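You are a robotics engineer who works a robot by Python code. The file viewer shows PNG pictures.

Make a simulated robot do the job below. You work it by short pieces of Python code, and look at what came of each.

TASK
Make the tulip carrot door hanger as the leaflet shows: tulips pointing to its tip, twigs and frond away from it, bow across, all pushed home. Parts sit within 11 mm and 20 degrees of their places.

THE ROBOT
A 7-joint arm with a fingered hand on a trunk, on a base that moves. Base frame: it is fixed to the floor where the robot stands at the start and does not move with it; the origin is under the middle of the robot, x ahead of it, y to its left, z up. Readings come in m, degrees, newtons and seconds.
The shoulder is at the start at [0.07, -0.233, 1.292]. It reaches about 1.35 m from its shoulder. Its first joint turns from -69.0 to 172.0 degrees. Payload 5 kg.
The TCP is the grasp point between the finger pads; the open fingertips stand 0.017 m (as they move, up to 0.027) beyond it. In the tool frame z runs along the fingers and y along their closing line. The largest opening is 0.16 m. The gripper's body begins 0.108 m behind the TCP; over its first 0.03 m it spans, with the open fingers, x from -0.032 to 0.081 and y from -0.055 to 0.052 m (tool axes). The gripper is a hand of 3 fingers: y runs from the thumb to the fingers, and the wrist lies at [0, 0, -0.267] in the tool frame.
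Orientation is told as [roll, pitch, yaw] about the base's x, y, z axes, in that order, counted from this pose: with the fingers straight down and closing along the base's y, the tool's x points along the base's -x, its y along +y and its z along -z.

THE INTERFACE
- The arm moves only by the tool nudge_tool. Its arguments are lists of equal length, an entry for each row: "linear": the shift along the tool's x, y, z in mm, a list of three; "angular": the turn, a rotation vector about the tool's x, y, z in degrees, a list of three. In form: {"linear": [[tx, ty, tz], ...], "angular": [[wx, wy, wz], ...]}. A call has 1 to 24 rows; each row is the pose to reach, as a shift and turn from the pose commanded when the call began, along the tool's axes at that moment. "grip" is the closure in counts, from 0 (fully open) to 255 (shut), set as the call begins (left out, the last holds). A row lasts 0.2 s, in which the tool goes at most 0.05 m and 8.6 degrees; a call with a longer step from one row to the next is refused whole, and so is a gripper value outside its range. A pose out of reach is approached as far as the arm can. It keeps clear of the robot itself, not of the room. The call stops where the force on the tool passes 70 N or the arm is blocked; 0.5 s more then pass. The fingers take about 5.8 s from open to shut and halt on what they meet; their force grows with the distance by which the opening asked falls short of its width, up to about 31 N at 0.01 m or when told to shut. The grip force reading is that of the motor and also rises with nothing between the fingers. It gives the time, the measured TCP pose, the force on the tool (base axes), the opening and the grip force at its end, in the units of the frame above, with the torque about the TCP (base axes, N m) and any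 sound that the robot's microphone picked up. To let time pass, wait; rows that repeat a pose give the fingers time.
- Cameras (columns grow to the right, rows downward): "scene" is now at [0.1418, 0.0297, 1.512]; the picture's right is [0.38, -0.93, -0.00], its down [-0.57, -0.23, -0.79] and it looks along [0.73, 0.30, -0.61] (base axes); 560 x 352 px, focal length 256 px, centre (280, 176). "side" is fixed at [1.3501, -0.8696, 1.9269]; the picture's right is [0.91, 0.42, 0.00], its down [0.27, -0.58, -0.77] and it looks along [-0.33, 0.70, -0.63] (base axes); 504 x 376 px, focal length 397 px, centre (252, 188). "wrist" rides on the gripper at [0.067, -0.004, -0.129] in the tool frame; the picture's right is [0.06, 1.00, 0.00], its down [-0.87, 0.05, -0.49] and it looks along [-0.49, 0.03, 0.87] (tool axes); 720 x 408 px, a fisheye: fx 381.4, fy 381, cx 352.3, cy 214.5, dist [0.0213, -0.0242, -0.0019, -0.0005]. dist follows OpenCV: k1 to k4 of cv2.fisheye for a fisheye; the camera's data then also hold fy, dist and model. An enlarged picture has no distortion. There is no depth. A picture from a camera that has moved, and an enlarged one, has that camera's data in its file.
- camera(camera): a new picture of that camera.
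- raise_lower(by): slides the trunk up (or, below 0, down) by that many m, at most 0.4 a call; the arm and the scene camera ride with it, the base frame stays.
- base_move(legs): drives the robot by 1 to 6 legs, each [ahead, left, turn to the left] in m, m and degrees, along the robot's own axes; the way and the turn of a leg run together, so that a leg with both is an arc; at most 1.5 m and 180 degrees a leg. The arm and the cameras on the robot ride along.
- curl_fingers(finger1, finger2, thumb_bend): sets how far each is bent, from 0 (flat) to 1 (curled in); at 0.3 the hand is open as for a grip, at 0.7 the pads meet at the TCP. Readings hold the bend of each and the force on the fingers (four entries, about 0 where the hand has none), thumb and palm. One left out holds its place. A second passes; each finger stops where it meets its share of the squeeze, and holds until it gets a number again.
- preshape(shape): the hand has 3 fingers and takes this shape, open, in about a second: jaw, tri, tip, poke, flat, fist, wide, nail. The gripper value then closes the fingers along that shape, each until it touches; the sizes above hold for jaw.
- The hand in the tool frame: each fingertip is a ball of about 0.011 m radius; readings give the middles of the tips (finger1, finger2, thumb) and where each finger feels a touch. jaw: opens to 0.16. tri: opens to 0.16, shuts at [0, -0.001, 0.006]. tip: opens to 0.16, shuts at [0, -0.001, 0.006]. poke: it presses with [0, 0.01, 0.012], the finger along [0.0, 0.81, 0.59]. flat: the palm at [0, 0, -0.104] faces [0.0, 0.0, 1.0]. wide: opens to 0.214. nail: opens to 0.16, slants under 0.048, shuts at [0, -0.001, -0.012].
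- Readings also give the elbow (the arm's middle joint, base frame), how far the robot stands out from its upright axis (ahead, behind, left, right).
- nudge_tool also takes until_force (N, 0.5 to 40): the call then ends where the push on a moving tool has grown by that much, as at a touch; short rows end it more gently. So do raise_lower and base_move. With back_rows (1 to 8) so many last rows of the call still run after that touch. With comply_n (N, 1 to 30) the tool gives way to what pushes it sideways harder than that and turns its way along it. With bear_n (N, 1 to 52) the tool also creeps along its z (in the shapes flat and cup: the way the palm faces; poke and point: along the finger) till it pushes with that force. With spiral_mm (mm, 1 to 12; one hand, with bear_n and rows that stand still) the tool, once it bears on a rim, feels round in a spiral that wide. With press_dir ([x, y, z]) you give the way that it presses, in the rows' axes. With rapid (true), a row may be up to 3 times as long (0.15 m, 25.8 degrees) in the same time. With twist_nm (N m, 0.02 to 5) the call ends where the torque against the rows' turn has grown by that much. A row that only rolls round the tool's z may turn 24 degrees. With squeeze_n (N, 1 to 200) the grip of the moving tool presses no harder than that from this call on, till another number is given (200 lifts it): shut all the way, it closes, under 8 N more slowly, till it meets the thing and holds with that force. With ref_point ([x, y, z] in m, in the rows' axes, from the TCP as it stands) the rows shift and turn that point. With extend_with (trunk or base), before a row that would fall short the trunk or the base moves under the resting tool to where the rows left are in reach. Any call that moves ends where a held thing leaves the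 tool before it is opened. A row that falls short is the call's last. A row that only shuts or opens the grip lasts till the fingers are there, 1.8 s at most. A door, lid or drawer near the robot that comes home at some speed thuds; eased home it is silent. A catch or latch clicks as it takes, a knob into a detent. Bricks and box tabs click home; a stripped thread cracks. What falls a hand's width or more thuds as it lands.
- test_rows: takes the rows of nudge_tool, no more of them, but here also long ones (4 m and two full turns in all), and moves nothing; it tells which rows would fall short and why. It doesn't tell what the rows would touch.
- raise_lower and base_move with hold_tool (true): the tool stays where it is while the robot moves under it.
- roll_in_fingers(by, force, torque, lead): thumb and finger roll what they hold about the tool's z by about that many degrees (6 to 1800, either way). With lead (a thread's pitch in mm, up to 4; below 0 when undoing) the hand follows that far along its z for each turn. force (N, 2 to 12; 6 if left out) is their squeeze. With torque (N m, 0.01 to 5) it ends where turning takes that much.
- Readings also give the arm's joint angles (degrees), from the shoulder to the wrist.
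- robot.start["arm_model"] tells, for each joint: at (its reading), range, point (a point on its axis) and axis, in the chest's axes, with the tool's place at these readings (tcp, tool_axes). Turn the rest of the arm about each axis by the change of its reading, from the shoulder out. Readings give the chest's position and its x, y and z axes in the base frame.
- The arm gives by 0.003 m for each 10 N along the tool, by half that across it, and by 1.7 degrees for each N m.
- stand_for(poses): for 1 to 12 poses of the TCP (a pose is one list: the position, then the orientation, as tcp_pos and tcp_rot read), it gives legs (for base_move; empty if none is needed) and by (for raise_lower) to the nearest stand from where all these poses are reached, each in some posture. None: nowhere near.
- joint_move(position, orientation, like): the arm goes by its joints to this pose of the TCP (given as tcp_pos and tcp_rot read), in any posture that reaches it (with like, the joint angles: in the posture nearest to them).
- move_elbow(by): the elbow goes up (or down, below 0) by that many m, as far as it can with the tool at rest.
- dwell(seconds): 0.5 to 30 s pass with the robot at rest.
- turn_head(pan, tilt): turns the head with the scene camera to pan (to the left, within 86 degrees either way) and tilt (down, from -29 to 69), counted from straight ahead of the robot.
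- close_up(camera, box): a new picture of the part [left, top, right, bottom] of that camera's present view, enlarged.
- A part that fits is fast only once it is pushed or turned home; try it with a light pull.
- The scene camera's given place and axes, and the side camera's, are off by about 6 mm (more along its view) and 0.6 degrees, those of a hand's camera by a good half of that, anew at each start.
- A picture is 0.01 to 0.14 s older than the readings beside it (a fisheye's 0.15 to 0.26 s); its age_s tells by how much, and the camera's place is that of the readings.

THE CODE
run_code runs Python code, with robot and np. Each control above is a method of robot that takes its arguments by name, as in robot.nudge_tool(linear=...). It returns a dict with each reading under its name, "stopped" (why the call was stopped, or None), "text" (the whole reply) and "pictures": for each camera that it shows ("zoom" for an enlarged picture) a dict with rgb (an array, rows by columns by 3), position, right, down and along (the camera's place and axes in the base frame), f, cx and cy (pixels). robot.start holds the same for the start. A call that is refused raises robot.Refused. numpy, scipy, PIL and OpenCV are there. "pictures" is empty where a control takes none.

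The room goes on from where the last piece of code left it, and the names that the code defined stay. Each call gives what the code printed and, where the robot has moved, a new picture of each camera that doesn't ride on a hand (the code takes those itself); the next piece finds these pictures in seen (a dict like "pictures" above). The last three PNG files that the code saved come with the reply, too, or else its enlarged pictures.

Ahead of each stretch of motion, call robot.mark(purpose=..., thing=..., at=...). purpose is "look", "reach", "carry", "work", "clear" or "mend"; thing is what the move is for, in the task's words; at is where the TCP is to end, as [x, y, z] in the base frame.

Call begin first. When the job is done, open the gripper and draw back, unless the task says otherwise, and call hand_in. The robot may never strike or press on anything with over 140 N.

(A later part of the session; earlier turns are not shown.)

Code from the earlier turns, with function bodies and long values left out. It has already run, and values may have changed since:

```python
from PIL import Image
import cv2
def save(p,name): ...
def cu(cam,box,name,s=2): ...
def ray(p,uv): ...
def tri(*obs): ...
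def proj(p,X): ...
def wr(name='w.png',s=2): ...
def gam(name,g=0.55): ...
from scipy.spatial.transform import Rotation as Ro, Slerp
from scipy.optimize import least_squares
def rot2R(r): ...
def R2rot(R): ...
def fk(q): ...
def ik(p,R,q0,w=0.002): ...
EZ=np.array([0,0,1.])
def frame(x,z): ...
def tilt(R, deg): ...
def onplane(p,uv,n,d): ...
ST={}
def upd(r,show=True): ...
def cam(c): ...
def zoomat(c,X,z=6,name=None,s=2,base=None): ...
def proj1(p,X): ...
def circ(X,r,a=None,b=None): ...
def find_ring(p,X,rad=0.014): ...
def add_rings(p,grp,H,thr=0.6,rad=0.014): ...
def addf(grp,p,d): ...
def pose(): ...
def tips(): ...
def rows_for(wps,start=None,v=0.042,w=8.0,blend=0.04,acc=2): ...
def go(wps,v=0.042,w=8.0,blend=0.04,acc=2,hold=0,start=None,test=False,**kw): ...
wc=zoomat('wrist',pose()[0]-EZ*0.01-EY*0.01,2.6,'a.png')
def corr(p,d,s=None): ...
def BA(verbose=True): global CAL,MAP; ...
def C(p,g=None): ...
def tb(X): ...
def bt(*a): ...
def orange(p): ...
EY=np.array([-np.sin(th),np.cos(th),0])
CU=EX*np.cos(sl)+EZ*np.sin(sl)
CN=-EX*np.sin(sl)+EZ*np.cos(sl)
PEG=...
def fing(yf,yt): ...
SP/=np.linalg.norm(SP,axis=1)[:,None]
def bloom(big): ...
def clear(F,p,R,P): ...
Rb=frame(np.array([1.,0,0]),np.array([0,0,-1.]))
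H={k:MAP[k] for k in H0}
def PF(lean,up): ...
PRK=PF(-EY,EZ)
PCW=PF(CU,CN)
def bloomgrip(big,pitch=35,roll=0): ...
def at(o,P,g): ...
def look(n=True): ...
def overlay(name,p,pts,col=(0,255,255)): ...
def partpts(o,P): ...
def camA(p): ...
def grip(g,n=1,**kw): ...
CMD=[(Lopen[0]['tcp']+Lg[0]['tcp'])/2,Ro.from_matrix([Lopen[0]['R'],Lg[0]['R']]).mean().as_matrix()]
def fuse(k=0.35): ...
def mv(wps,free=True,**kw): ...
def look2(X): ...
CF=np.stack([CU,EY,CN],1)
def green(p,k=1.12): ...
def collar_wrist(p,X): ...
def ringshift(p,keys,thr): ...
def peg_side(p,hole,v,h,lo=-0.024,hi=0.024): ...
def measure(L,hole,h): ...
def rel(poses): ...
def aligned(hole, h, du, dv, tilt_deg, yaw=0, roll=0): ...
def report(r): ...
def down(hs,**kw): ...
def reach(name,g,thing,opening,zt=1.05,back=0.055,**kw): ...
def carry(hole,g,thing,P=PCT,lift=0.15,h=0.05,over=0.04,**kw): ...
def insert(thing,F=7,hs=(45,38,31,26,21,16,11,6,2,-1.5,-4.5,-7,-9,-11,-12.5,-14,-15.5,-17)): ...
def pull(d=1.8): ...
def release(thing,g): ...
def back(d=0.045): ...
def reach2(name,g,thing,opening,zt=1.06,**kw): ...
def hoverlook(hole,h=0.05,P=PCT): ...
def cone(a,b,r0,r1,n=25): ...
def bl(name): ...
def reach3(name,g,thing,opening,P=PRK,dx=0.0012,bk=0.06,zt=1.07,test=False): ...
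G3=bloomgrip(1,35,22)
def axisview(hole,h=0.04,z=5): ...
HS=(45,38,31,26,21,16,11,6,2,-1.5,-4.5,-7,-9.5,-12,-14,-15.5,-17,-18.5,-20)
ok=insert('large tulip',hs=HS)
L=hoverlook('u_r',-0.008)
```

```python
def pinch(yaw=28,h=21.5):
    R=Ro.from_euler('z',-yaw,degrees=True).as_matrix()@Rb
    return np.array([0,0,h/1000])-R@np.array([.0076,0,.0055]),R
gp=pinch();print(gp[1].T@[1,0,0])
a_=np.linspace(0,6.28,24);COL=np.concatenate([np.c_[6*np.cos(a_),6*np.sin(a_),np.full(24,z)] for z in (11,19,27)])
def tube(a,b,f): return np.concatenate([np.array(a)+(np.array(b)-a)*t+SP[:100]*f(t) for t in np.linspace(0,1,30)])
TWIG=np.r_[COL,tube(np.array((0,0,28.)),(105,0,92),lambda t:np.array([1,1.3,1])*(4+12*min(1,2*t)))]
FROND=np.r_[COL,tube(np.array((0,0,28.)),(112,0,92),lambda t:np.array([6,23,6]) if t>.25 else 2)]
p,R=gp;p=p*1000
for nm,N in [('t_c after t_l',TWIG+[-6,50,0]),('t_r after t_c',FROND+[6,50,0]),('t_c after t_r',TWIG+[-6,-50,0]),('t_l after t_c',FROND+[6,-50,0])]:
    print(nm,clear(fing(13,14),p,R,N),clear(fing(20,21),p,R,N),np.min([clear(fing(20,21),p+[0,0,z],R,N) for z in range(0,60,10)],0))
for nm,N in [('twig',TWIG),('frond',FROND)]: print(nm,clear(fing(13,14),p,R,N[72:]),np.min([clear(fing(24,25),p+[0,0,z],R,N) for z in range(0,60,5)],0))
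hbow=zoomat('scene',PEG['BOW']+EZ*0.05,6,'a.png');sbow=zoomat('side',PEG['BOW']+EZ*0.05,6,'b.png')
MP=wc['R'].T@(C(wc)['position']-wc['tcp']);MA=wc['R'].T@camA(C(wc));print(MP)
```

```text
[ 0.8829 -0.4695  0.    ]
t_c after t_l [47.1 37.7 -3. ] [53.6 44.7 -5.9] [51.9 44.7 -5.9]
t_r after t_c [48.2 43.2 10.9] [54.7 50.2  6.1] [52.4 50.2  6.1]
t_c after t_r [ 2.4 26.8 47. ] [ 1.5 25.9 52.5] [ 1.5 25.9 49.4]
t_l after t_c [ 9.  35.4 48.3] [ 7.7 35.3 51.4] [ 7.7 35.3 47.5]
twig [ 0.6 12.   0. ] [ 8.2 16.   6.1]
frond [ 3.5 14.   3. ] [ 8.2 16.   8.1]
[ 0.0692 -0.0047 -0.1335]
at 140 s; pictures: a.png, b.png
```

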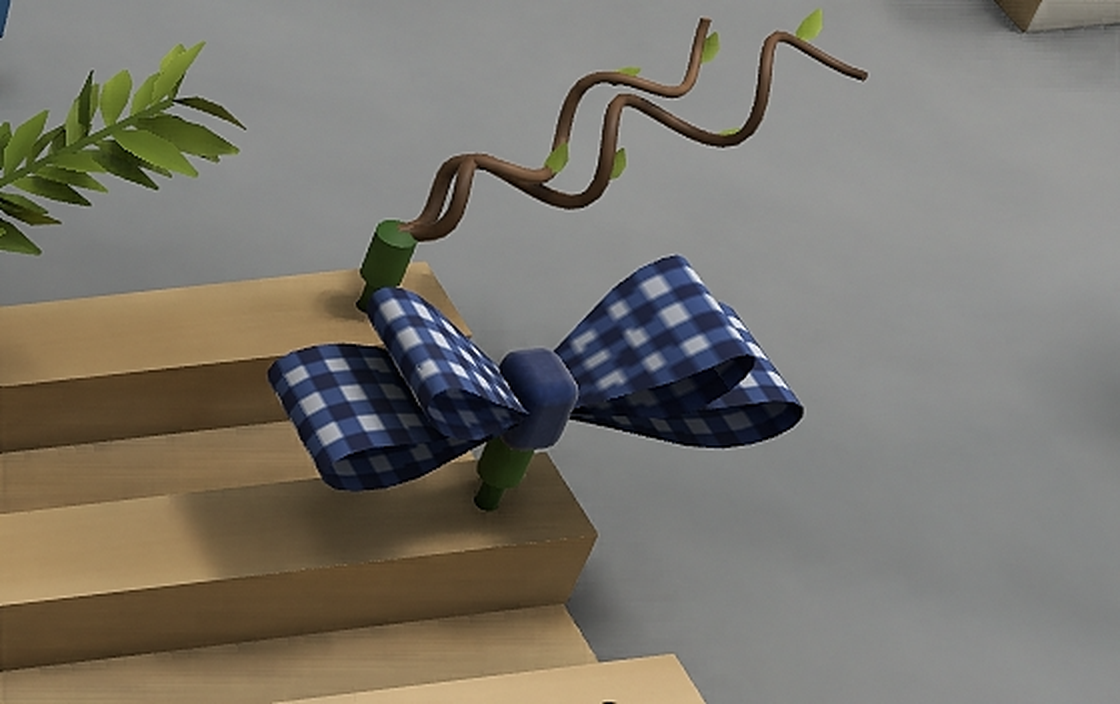

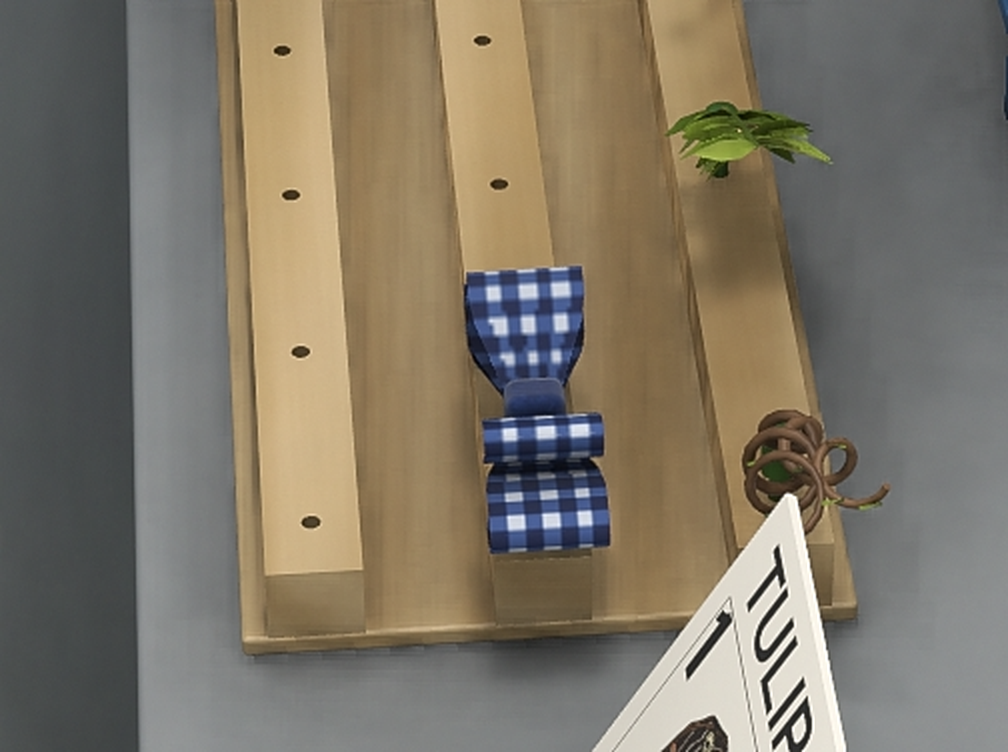

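```python
def CW(p,tcp=None,R=None):
    q=dict(p);tcp=CMD[0] if tcp is None else tcp;R=CMD[1] if R is None else R
    q['position']=tcp+R@MP;q['right'],q['down'],q['along']=(R@MA).T;return q
def ovq(name,q,pts,col=(0,255,255)):
    im=np.array(Image.open(name))
    for u,v in np.atleast_2d(proj(q,pts)): cv2.circle(im,(int(u*16-8),int(v*16-8)),16,col,-1,cv2.LINE_AA,4)
    Image.fromarray(im).save(name)
def pinchlook(name,P=PRK):
    X=PEG[name]+EZ*0.025
    a=zoomat('wrist',CMD[0]+CMD[1]@[.012,0,.012],2.8,'a.png',s=1);gam('a.png',.75)
    ovq('a.png',CW(a),partpts(PEG[name],P));ovq('a.png',CW(a),CMD[0]+np.array(ST['fingertips'])@CMD[1].T,(255,0,0))
    b=zoomat('scene',X,6,'b.png');gam('b.png',.75);c=zoomat('side',X,6,'c.png');gam('c.png',.75)
    return a,b,c
release('large tulip',188);back()
gp=pinch(22)
p,R=at(PEG['F'],PRK,gp);p0,R_0=CMD
wps=[(p0-R_0[:,2]*0.02,R_0),(p+EZ*0.15,R),(p+EZ*0.022,R)]
robot.mark(purpose='reach',thing='frond',at=list(p))
mv(wps,blend=[0.02,0.05],w=8.4,test=True)
r=mv(wps,blend=[0.02,0.05],w=8.4,grip=212)
L=pinchlook('F')
```

```text
t 141.4 stop None tcp [0.6515 0.703  1.0561] [24.6, 16.4, 31.7] F [0.1, 0.8, 0.5] M [0.01, -0.02, 0.0] gap 0.0407 gf 0.1 q [107.7, 21.7, -107.6, 90.0, -58.5, 39.2, 78.9]
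  tips [[15.3, 31.0, 5.9], [-15.3, 31.8, 6.9], [0.0, -33.1, 4.4]] ff [0.0, 0.0, 0.0, 0.0, 0.0, 0.0]
None
t 142.4 stop None tcp [0.6703 0.6944 1.0963] [24.7, 16.4, 31.7] F [0.3, -0.1, 0.4] M [0.0, 0.0, -0.01] gap 0.0408 gf 0.0 q [110.3, 22.3, -107.4, 88.2, -61.2, 42.5, 76.7]
  rows 3 err mm [-0.2  0.4  0.1] deg [-0.03 -0.07  0.05]
14 every row is in reach
fingertips at the last pose, as now bent (base frame): [[0.77, 0.387, 0.94], [0.764, 0.417, 0.939], [0.831, 0.411, 0.941]]
t 145.6 stop None tcp [0.7979 0.4069 0.9464] [0.0, -0.1, 98.3] F [0.5, 0.5, 0.1] M [0.02, 0.0, 0.0] gap 0.0265 gf 0.3 q [114.5, 38.9, -124.3, 107.5, -66.9, 12.3, -3.0]
  rows 14 err mm [1.3 0.7 0.4] deg [-0.   -0.1  -0.12]
at 146 s; pictures: scene, side, a.png, b.png, c.png
```

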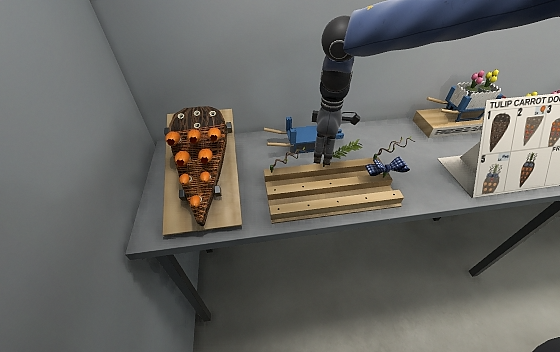

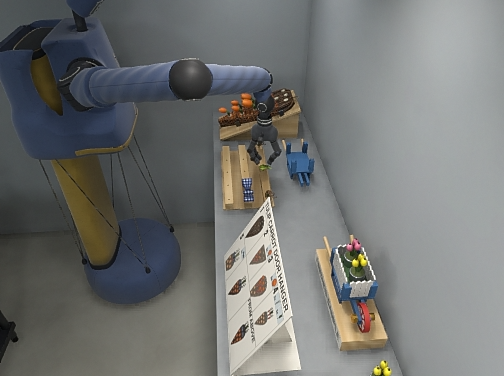

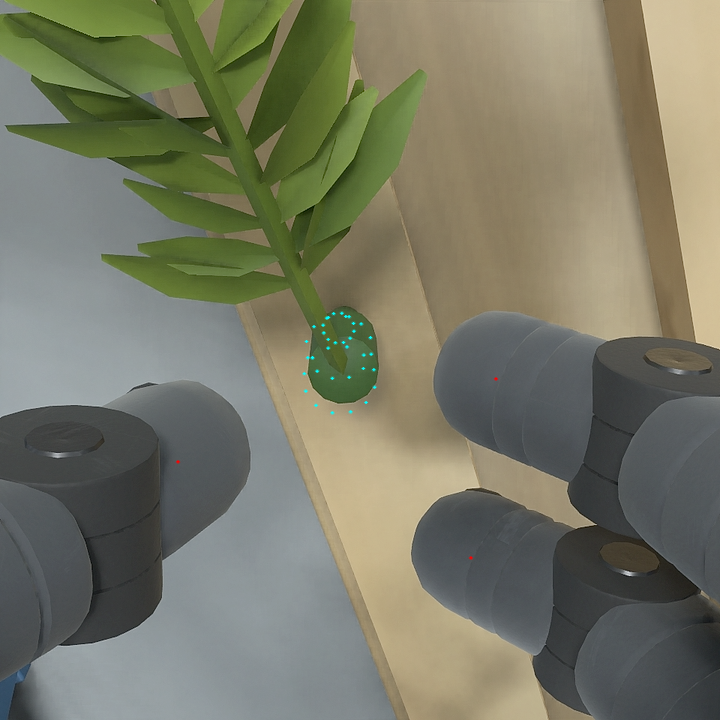

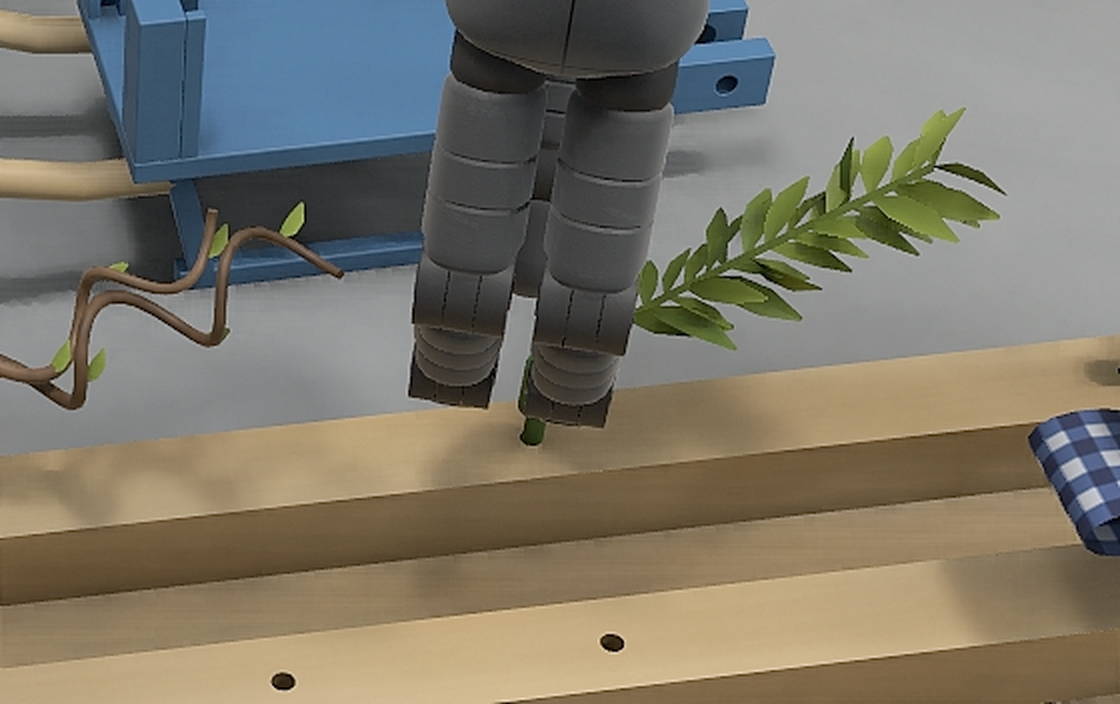

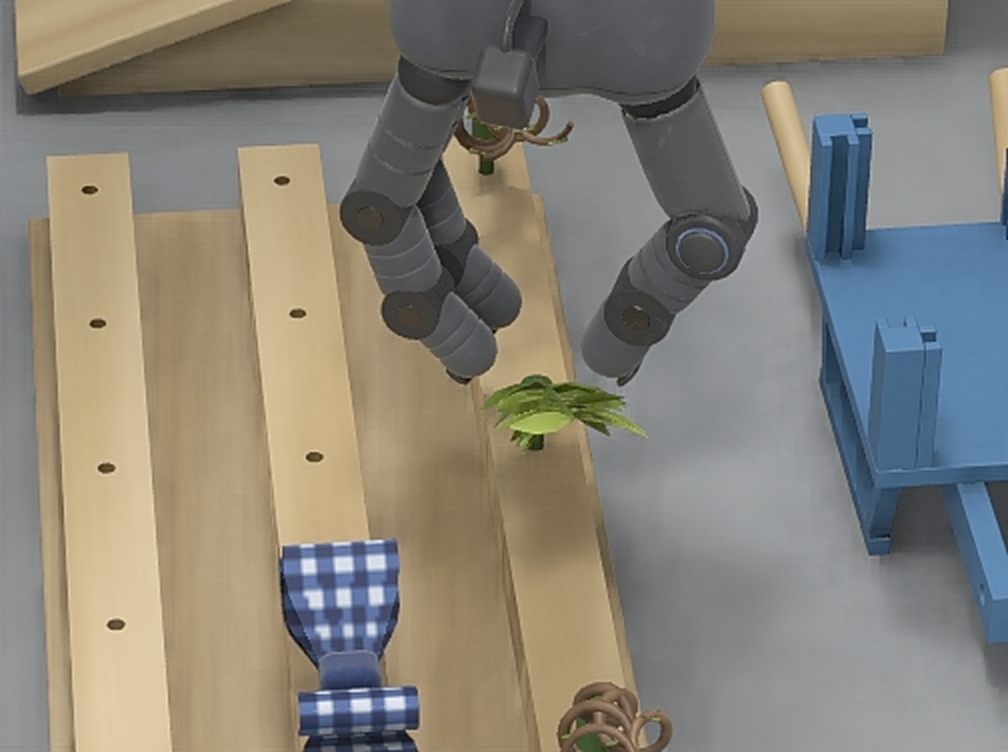

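```python
def handoff(L,X,uvw,side):
    # true hand position minus CMD, from the collar in the wrist picture and fingertips in the side picture
    ft=np.array(ST['fingertips']);ft[:,0]=[.015,-.015,0];ft[:,2]=[.006,.006,.005];S=C(L[2])
    def f(d):
        q=CW(L[0],CMD[0]+d);r=[(proj(q,X)-uvw)/6]
        for i,uv in side.items(): r.append((proj(S,CMD[0]+d+CMD[1]@ft[i])-uv)*0.35*0.3)
        return np.concatenate(r+[d*1000*0.1])
    s=least_squares(f,np.zeros(3),x_scale=.001);print('hand off',tb(s.x),s.fun.round(2));return s.x
d=handoff(L,PEG['F']+EZ*0.027,(343,371),{0:(470,351),1:(495,302),2:(610,348)})
```

```text
hand off [ 1.   1.7 -0.8] [-0.11  0.07  0.14 -0.13 -0.    0.12  0.27 -0.11  0.    0.2  -0.08]
at 146 s; pictures: none, as the robot has not moved
```

```python
CMD[0]=CMD[0]+d
p,R=at(PEG['F'],PRK,gp)
r=mv([(p,R)],v=0.012,acc=1,free=False,grip=222)
L=pinchlook('F')
```

```text
t 146.5 stop None tcp [0.7989 0.4041 0.924 ] [0.0, -0.1, 98.3] F [0.2, -0.4, 0.3] M [0.0, 0.02, 0.0] gap 0.0214 gf 0.1 q [112.9, 39.1, -124.7, 107.3, -66.0, 10.7, -3.3]
  rows 3 err mm [ 0.8 -2.2  0. ] deg [-0.   -0.1  -0.12]
at 146 s; pictures: scene, side, a.png, b.png, c.png
```

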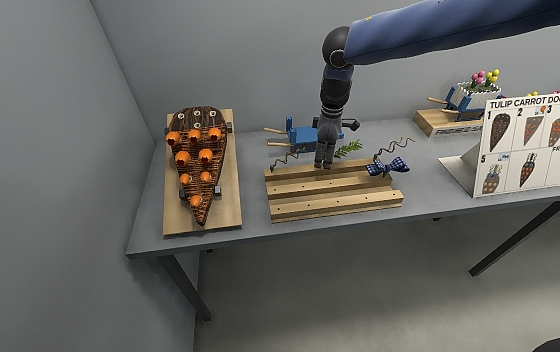

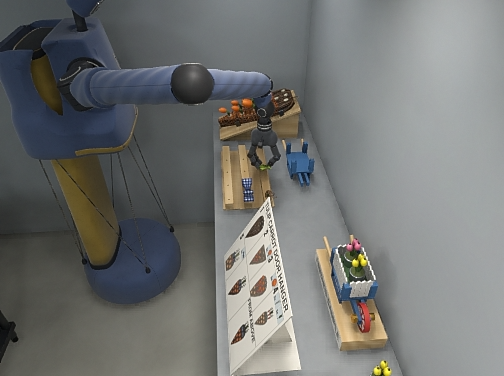

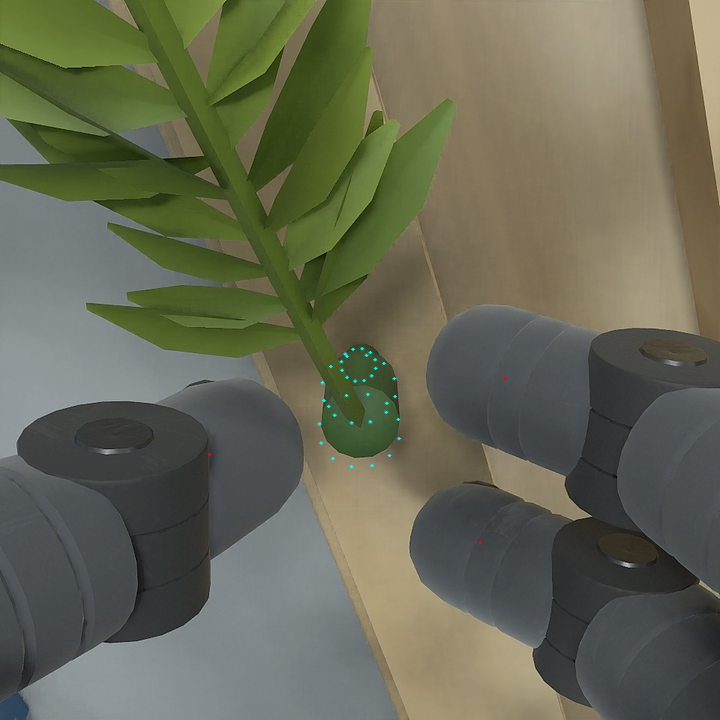

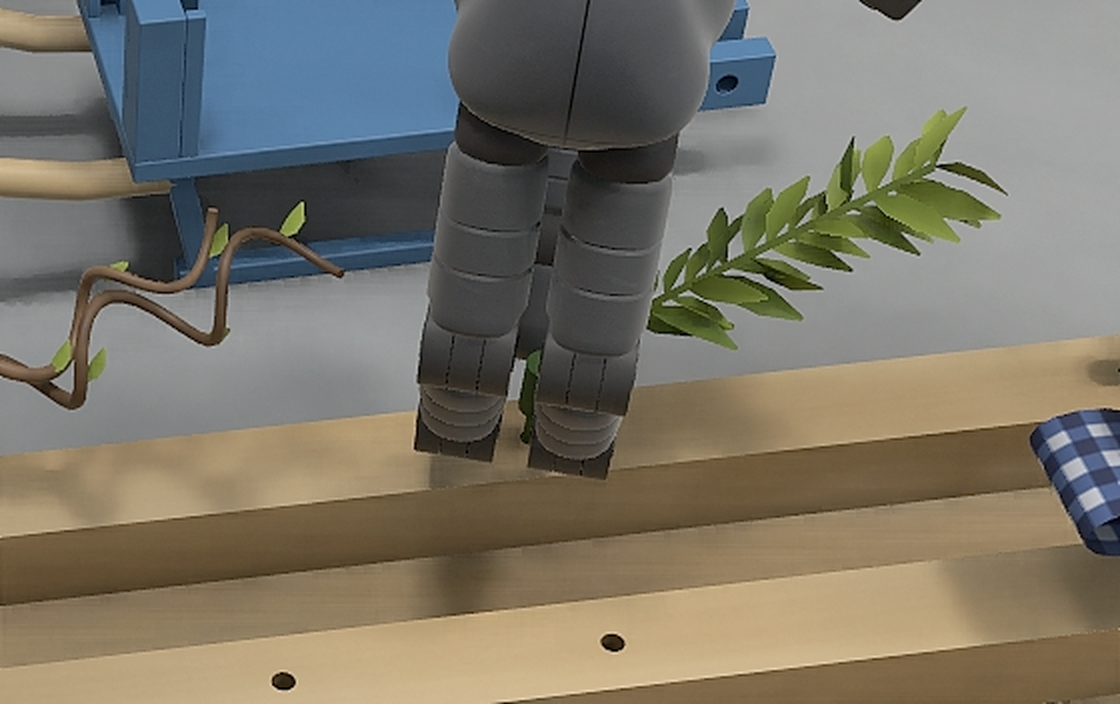

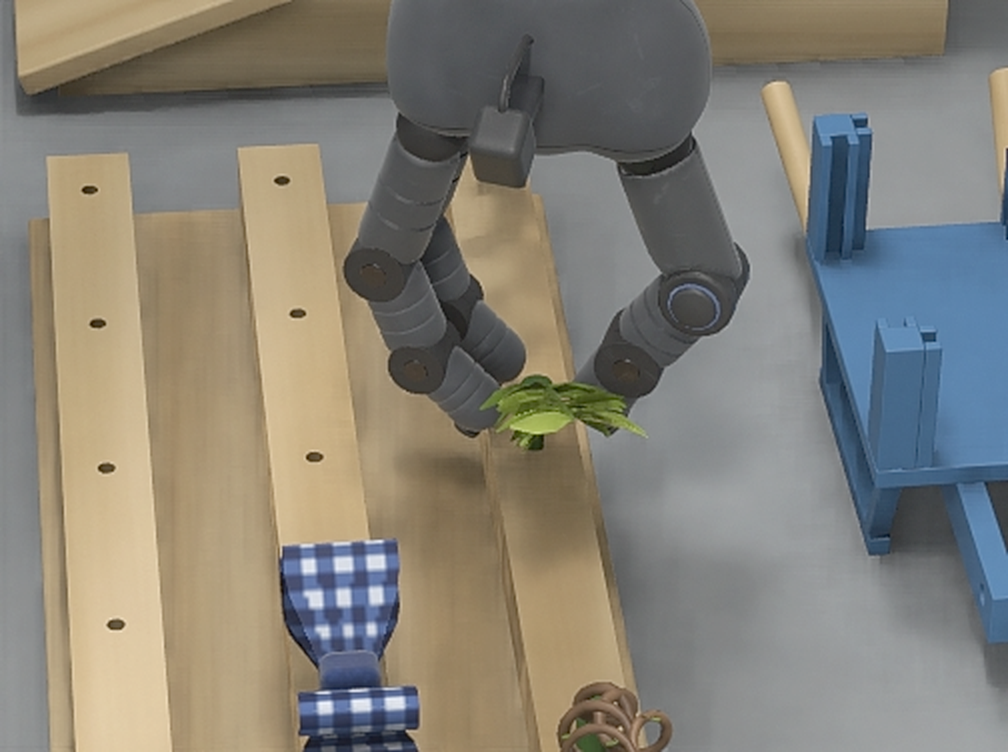

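```python
r=mv([(CMD[0]+CMD[1]@np.array([0.0017,-0.0005,0]),CMD[1])],acc=0,free=False)
r=grip(255,squeeze_n=12);print(r.get('touch'),r['bend'],r.get('mean force'))
L=pinchlook('F')
```

```text
t 147.1 stop None tcp [0.7981 0.4016 0.9232] [0.0, -0.1, 98.3] F [-0.1, 0.0, 0.2] M [0.05, -0.04, 0.0] gap 0.0206 gf 0.0 q [112.9, 39.3, -124.7, 107.3, -66.0, 10.7, -3.5]
  rows 1 err mm [-1.  -2.2 -0.8] deg [-0.   -0.1  -0.12]
t 148.6 stop None tcp [0.7982 0.4019 0.9231] [-0.1, -0.1, 98.3] F [2.5, 0.4, 0.1] M [-0.01, -0.02, 0.02] gap 0.0023 gf 10.7 q [112.9, 39.3, -124.7, 107.4, -66.0, 10.7, -3.4]
  tips [[14.4, 10.9, 5.3], [-15.4, 3.8, 4.4], [0.6, -11.3, 4.5]] ff [4.4, 0.0, 0.1, 0.0, 7.4, 0.0]
[[0.0087, 0.005, 0.0056], None, [0.0027, -0.0043, 0.0033]] [0.69, 0.73, 0.69] [0.58, 0.2, 0.11]
at 149 s; pictures: scene, side, a.png, b.png, c.png
```

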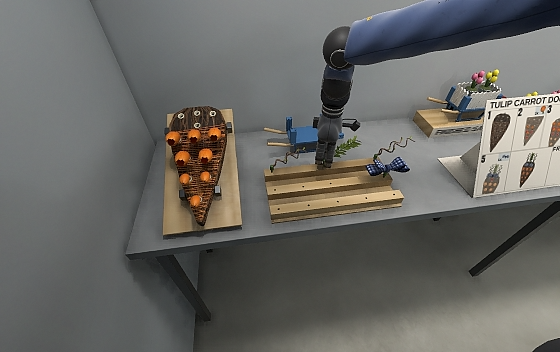

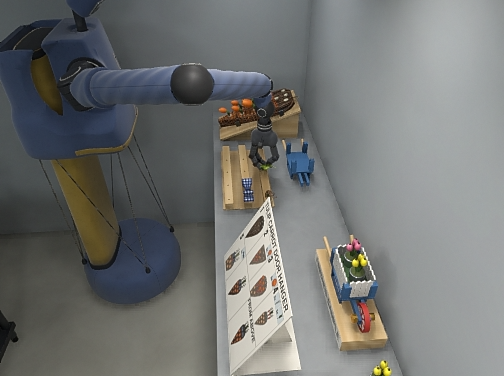

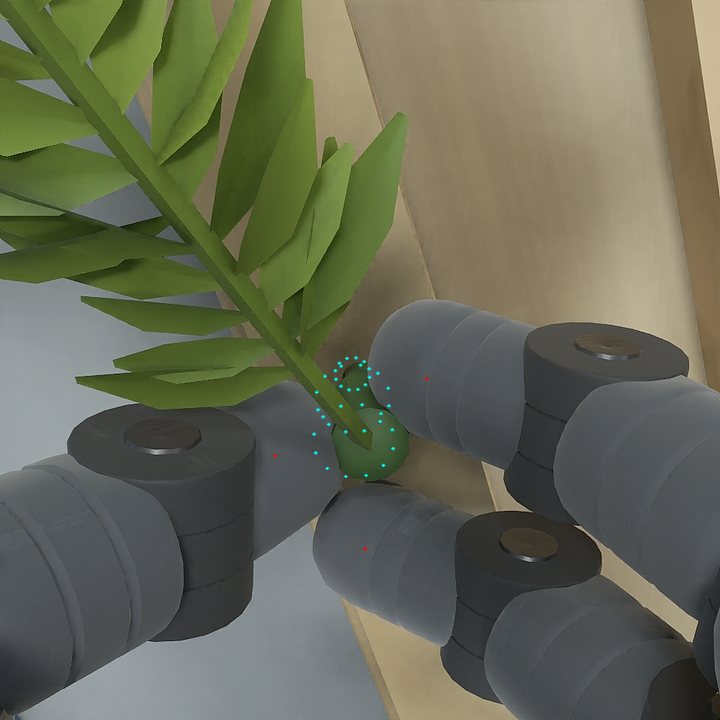

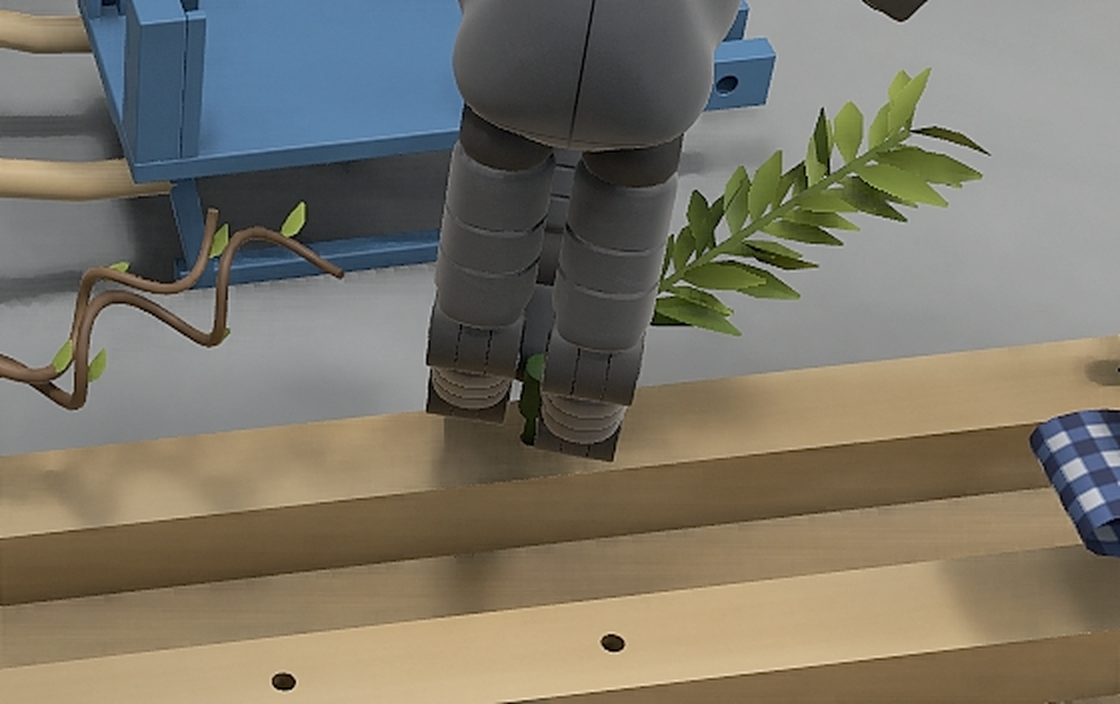

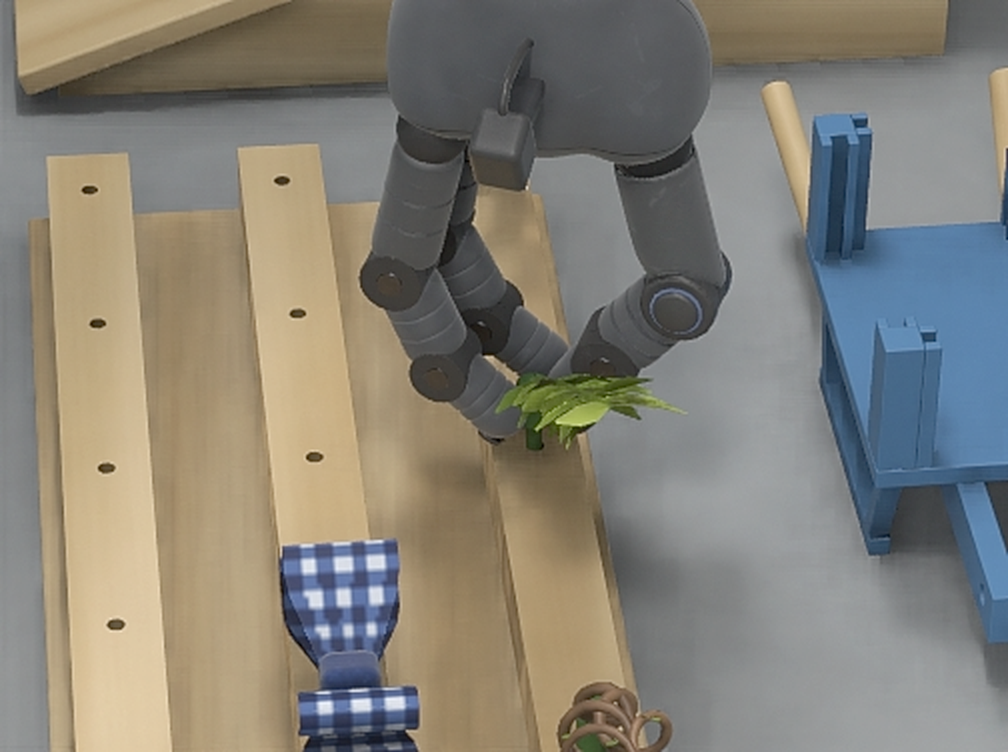

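```python
Lf=L
robot.mark(purpose='carry',thing='frond',at=list(at(H['t_c'],PCW,gp)[0]))
r=mv([(CMD[0]+EZ*0.02,CMD[1])],v=0.012,acc=1,free=False);print(r['finger forces'],r['fingertips'],r.get('touch'))
L=pinchlook('F')
```

```text
t 149.6 stop None tcp [0.7979 0.4026 0.9453] [0.0, -0.1, 98.3] F [-0.3, -1.0, -0.3] M [-0.06, 0.05, 0.01] gap 0.0006 gf 12.5 q [114.2, 39.5, -123.9, 107.6, -67.4, 12.0, -3.5]
  rows 3 err mm [-0.7 -1.3  1.3] deg [-0.   -0.1  -0.12]
[7.6, 0.0, 0.0, 0.0, 8.7, 0.0] [[0.0152, 0.012, 0.0075], [-0.0148, 0.002, 0.0028], [0.0004, -0.0108, 0.0034]] [[0.0088, 0.0069, 0.0059], None, [0.0017, -0.0032, 0.0025]]
at 150 s; pictures: scene, side, a.png, b.png, c.png
```

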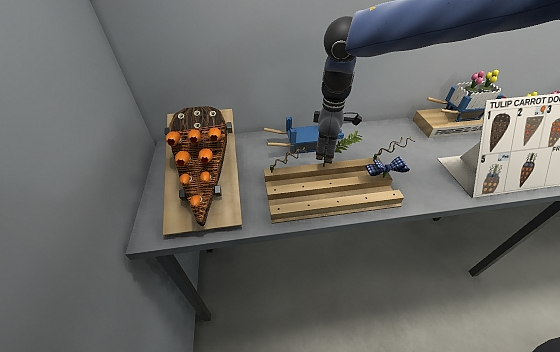

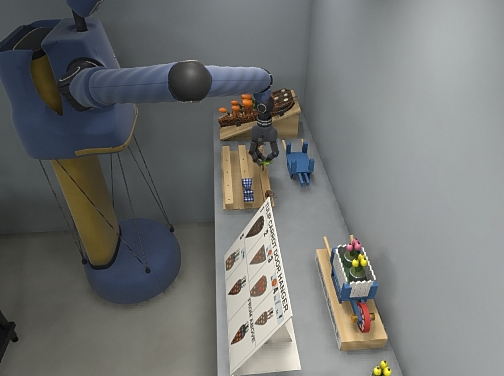

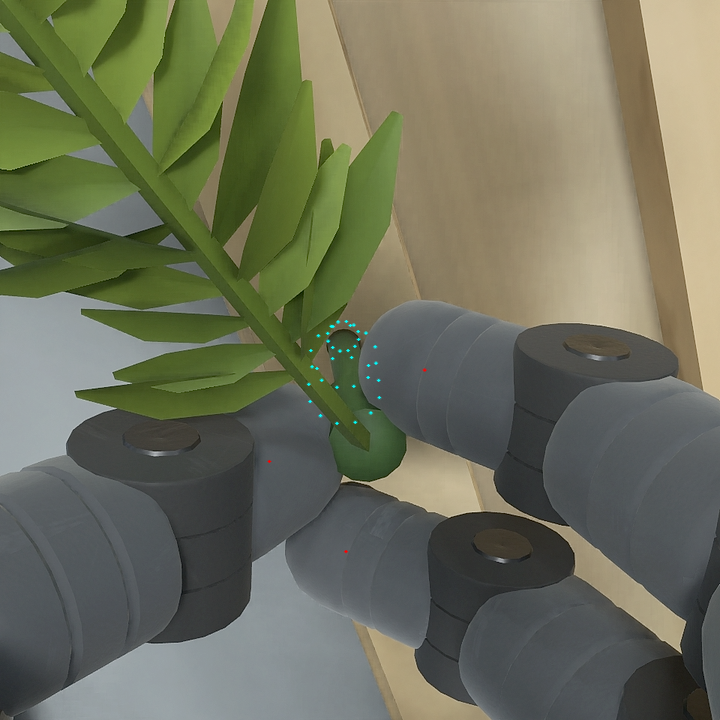

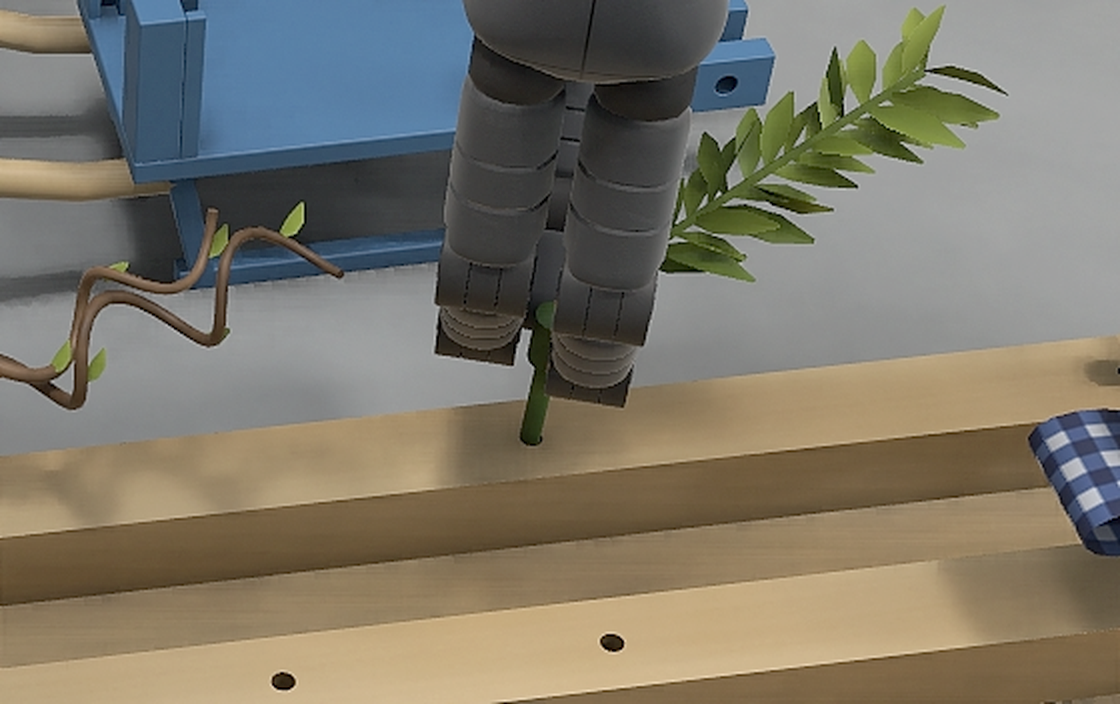

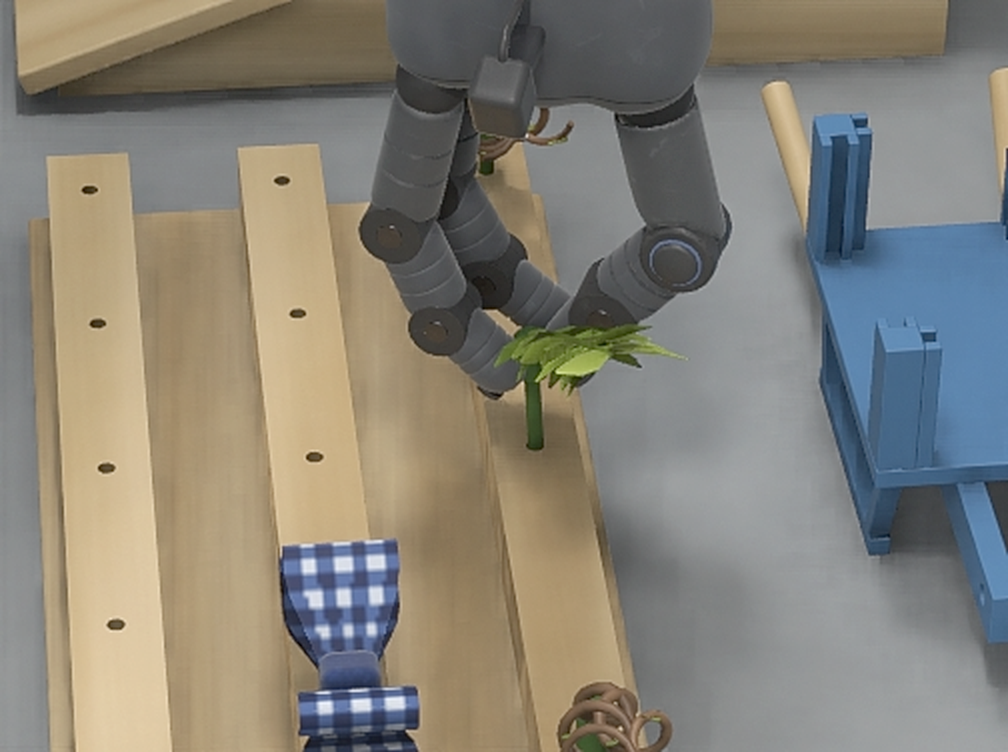

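```python
def stemyaw(a,uv0,uv1,el,zc=0.0):
    q=CW(a,np.zeros(3),np.eye(3));X=onplane(q,uv0,EZ,zc);o,d1=ray(q,uv1);n=np.cross(X-o,d1);n/=np.linalg.norm(n)
    ys=np.radians(np.arange(-20,70,.1));e=np.radians(el);D=np.c_[np.cos(ys)*np.cos(e),-np.sin(ys)*np.cos(e),-np.sin(e)+0*ys]
    return X,np.degrees(ys[np.abs(D@n).argmin()])
print(stemyaw(L[0],(368,443),(10,0),31),stemyaw(Lf[0],(356,426),(144,5),31))
def pinch2(yaw,c,h=27):
    R=Ro.from_euler('z',-yaw,degrees=True).as_matrix()@Rb
    return np.array([0,0,h/1000])-R@np.array(c),R
X,y=stemyaw(L[0],(368,443),(10,0),31)
gF=pinch2(y-2,X)
carry('t_c',gF,'frond',P=PCW,lift=0.2,over=0.04,test=True)
r=carry('t_c',gF,'frond',P=PCW,lift=0.2,over=0.04)
L=hoverlook('t_c',P=PCW)
b=axisview('t_c',z=3.5)
hh=zoomat('scene',H['t_c']+CN*0.06+CU*0.03,5,'a.png');gam('a.png',.75);overlay('a.png',hh,H['t_c']+np.outer(np.arange(0,.08,.005),CN))
```

```text
(array([0.0061, 0.0039, 0.    ]), np.float64(31.40000000000073)) (array([0.0084, 0.0007, 0.    ]), np.float64(22.1000000000006))
18 every row is in reach
fingertips at the last pose, as now bent (base frame): [[0.715, 0.797, 1.118], [0.685, 0.807, 1.115], [0.699, 0.819, 1.121]]
t 153.6 stop None tcp [0.6979 0.8081 1.1226] [-10.2, 17.3, 179.4] F [-0.1, -0.2, 0.4] M [-0.02, 0.02, 0.01] gap 0.0004 gf 12.1 q [125.1, 1.3, -120.7, 89.3, -59.7, 15.1, -63.1]
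  rows 18 err mm [-1.9 -1.1  1.2] deg [ 0.12 -0.06 -0.15]
[7.5, 0.0, 0.1, 0.0, 9.1, 0.1] [[0.0152, 0.012, 0.0075], [-0.0148, 0.002, 0.0028], [0.0004, -0.0108, 0.0034]] None
ring [-21.1266  -7.8309] (array([340.5749, 292.9616]), np.float64(0.6979712899385597))
at 154 s; pictures: scene, side, c.png, b.png, a.png
```

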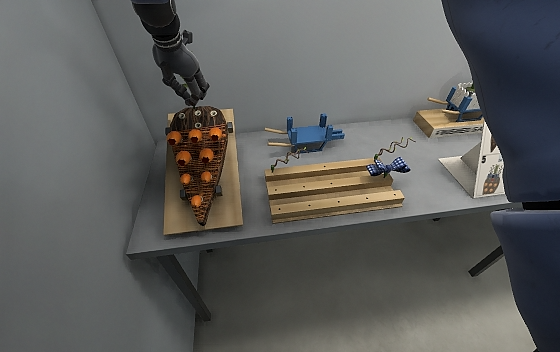

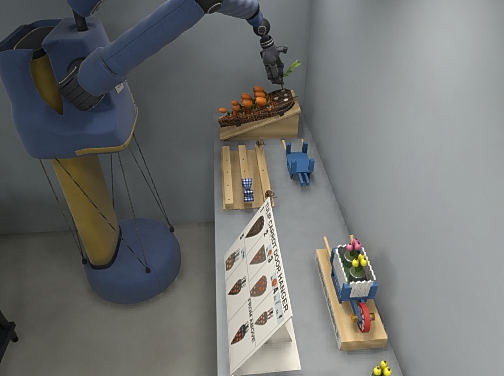

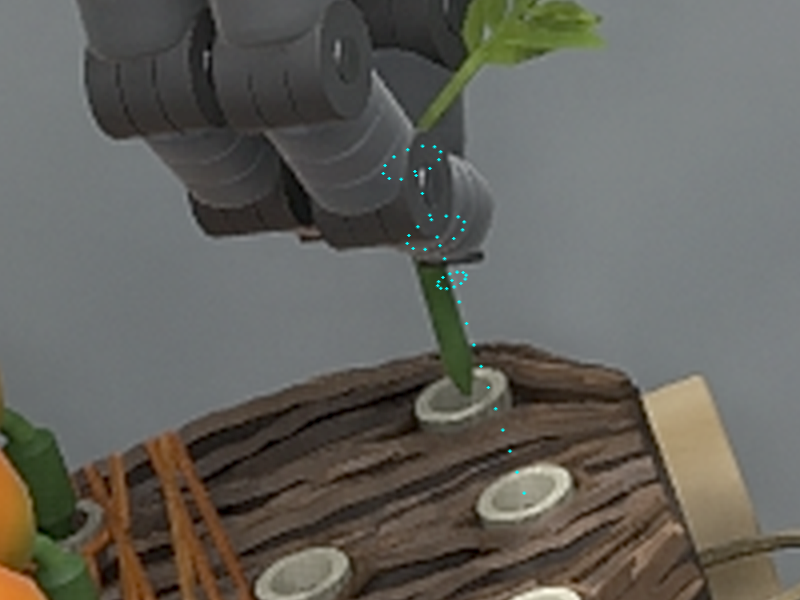

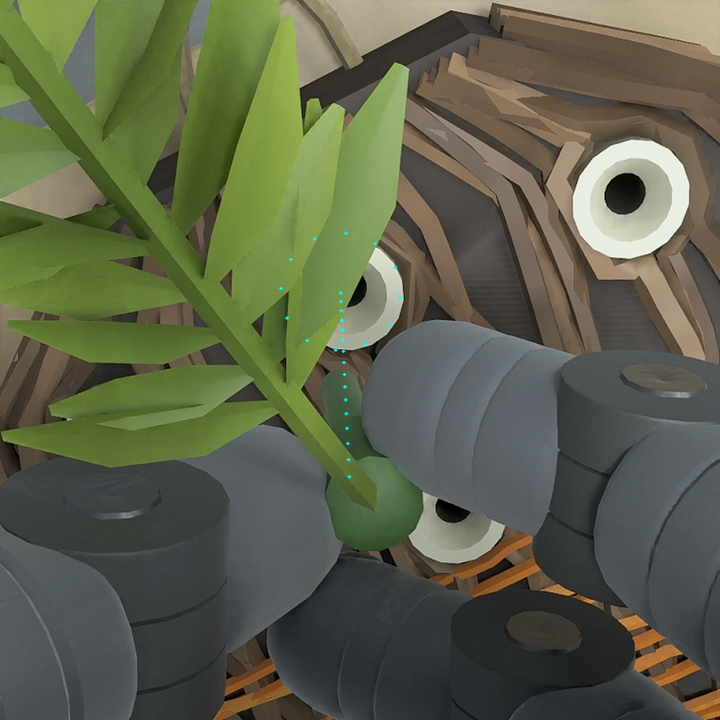

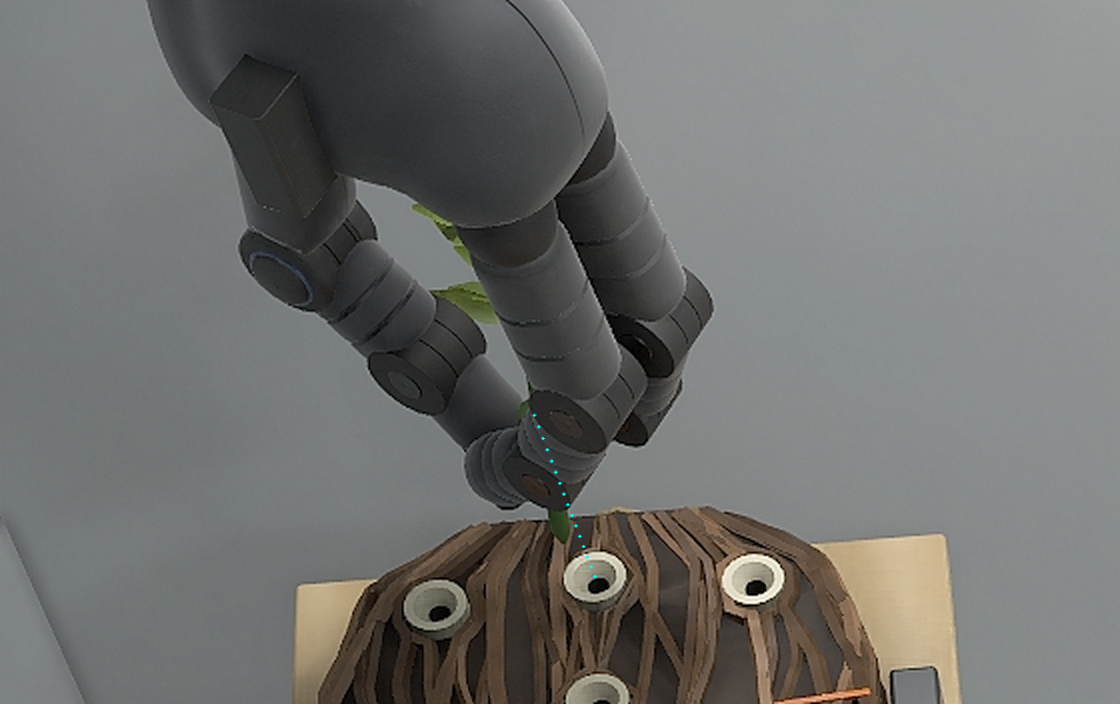

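```python
def fixed(p,keys,thr=0.9,rad=0.005):
    q=C(p);d=[]
    for k in keys:
        r=find_ring(q,H[k],rad)
        if r and r[1]>thr: d.append(onplane(dict(q,s=1),r[0],q['along'],H[k]@q['along'])-H[k])
    print(p['cam'],len(d),(np.array(d)*1000).round(1).tolist())
    if d: q['position']=q['position']-np.median(d,0)
    return q
def pegfit(hole,tipobs,topobs,axobs=(),ln=0.0555):
    def f(x):
        a=H[hole]+CF@x[:3];n=CF@np.r_[x[3:5],1];n/=np.linalg.norm(n);t=a-n*ln;r=[]
        for X,obs in((t,tipobs),(a,topobs)):
            for q,uv in obs: o,d=ray(q,uv);r.append(np.cross(X-o,d)*1000)
        for q,uv in axobs:
            o,d=ray(q,uv);m=np.cross(d,n);r.append([(a-o)@m/np.linalg.norm(m)*1000])
        return np.concatenate(r)
    s=least_squares(f,[0,0,.077,0,0],x_scale=.001);x=s.x
    print('top',(x[:3]*1000).round(1),'tilt u,v',np.degrees(x[3:]).round(1),'tip',((x[:2]-x[3:]*ln)*1000).round(1),'res',np.abs(s.fun).max().round(2));return x
qw=fixed(b,['t_r']);qh=fixed(hh,['t_l','t_c','t_r']);qs=C(L[2])
sc_=lambda u,v:(u+608,v+452)
x=pegfit('t_c',[(qs,sc_(467,394)),(qh,(565,542)),(qw,(339,374))],[(qw,(375,503))],[(qs,sc_(433,272))])
print((CMD[0]-H['t_c'])@CN)
```

```text
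wrist 0 []
scene 1 [[-0.0, 0.3, 0.1]]
top [-1.5  0.1 77.6] tilt u,v [ 2.3 -4.9] tip [-3.8  4.9] res 1.13
0.07763129955768319
at 154 s; pictures: none, as the robot has not moved
```

```python
import types
cs=tuple((0.0068,0.0079,0.0095,0.0106) if c_==(0.0072,0.0083,0.0099,0.0110) else c_ for c_ in find_ring.__code__.co_consts)
find_ring.__code__=find_ring.__code__.replace(co_consts=cs)
qw=fixed(b,['t_r'],0.7);qh=fixed(hh,['t_l','t_c','t_r'],0.7)
print(proj(qw,H['t_r']),proj(qw,H['t_c']))
x=pegfit('t_c',[(qs,sc_(467,394)),(qh,(565,542)),(qw,(339,374))],[(qw,(375,503))],[(qs,sc_(433,272))])
```

```text
wrist 1 [[0.4, 3.4, 0.4]]
scene 3 [[0.1, 0.2, 0.1], [0.0, 0.1, 0.0], [0.1, -0.0, 0.1]]
[630.6425 200.4711] [342.2827 296.614 ]
top [-2.6 -2.8 78.8] tilt u,v [ 2.  -6.3] tip [-4.5  3.3] res 0.51
at 154 s; pictures: none, as the robot has not moved
```

```python
def seat(hole,x,yaw=0): return aligned(hole,x[2]-0.027,x[0],x[1],np.degrees(x[3]),yaw=yaw,roll=np.degrees(x[4]))
SEAT=seat('t_c',x)
HS2=(48,43,37,31,26,21,16,11,6,2,-1.5,-4.5,-7,-9,-11,-12.5,-14,-15.5,-17)
ok=insert('frond',F=6,hs=HS2);print(ok)
L=hoverlook('t_c',-0.008,P=PCW)
```

```text
t 157.3 stop stopped in row 15: the force on the tool changed by as much as was asked; the commanded pose now lies on the row's line, as far along as the tool got tcp [0.7176 0.8223 1.0674] [-6.0, 22.3, 178.8] F [-1.2, -0.5, 1.3] M [-0.03, 0.03, -0.04] gap 0.0003 gf 11.2 q [122.1, -4.5, -125.0, 84.7, -61.3, 12.6, -62.6]
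  uvh [ 0.3 -1.  -6.2] F uvn [-0.8  0.2  1.7] ff [8.7, 0.0, 0.0, 0.1, 10.6, 0.0] {'stopped in row 15': "the force on the tool changed by as much as was asked; the commanded pose now lies on the row's line, as far along as the tool got"}
False
at 157 s; pictures: scene, side, a.png, c.png
```

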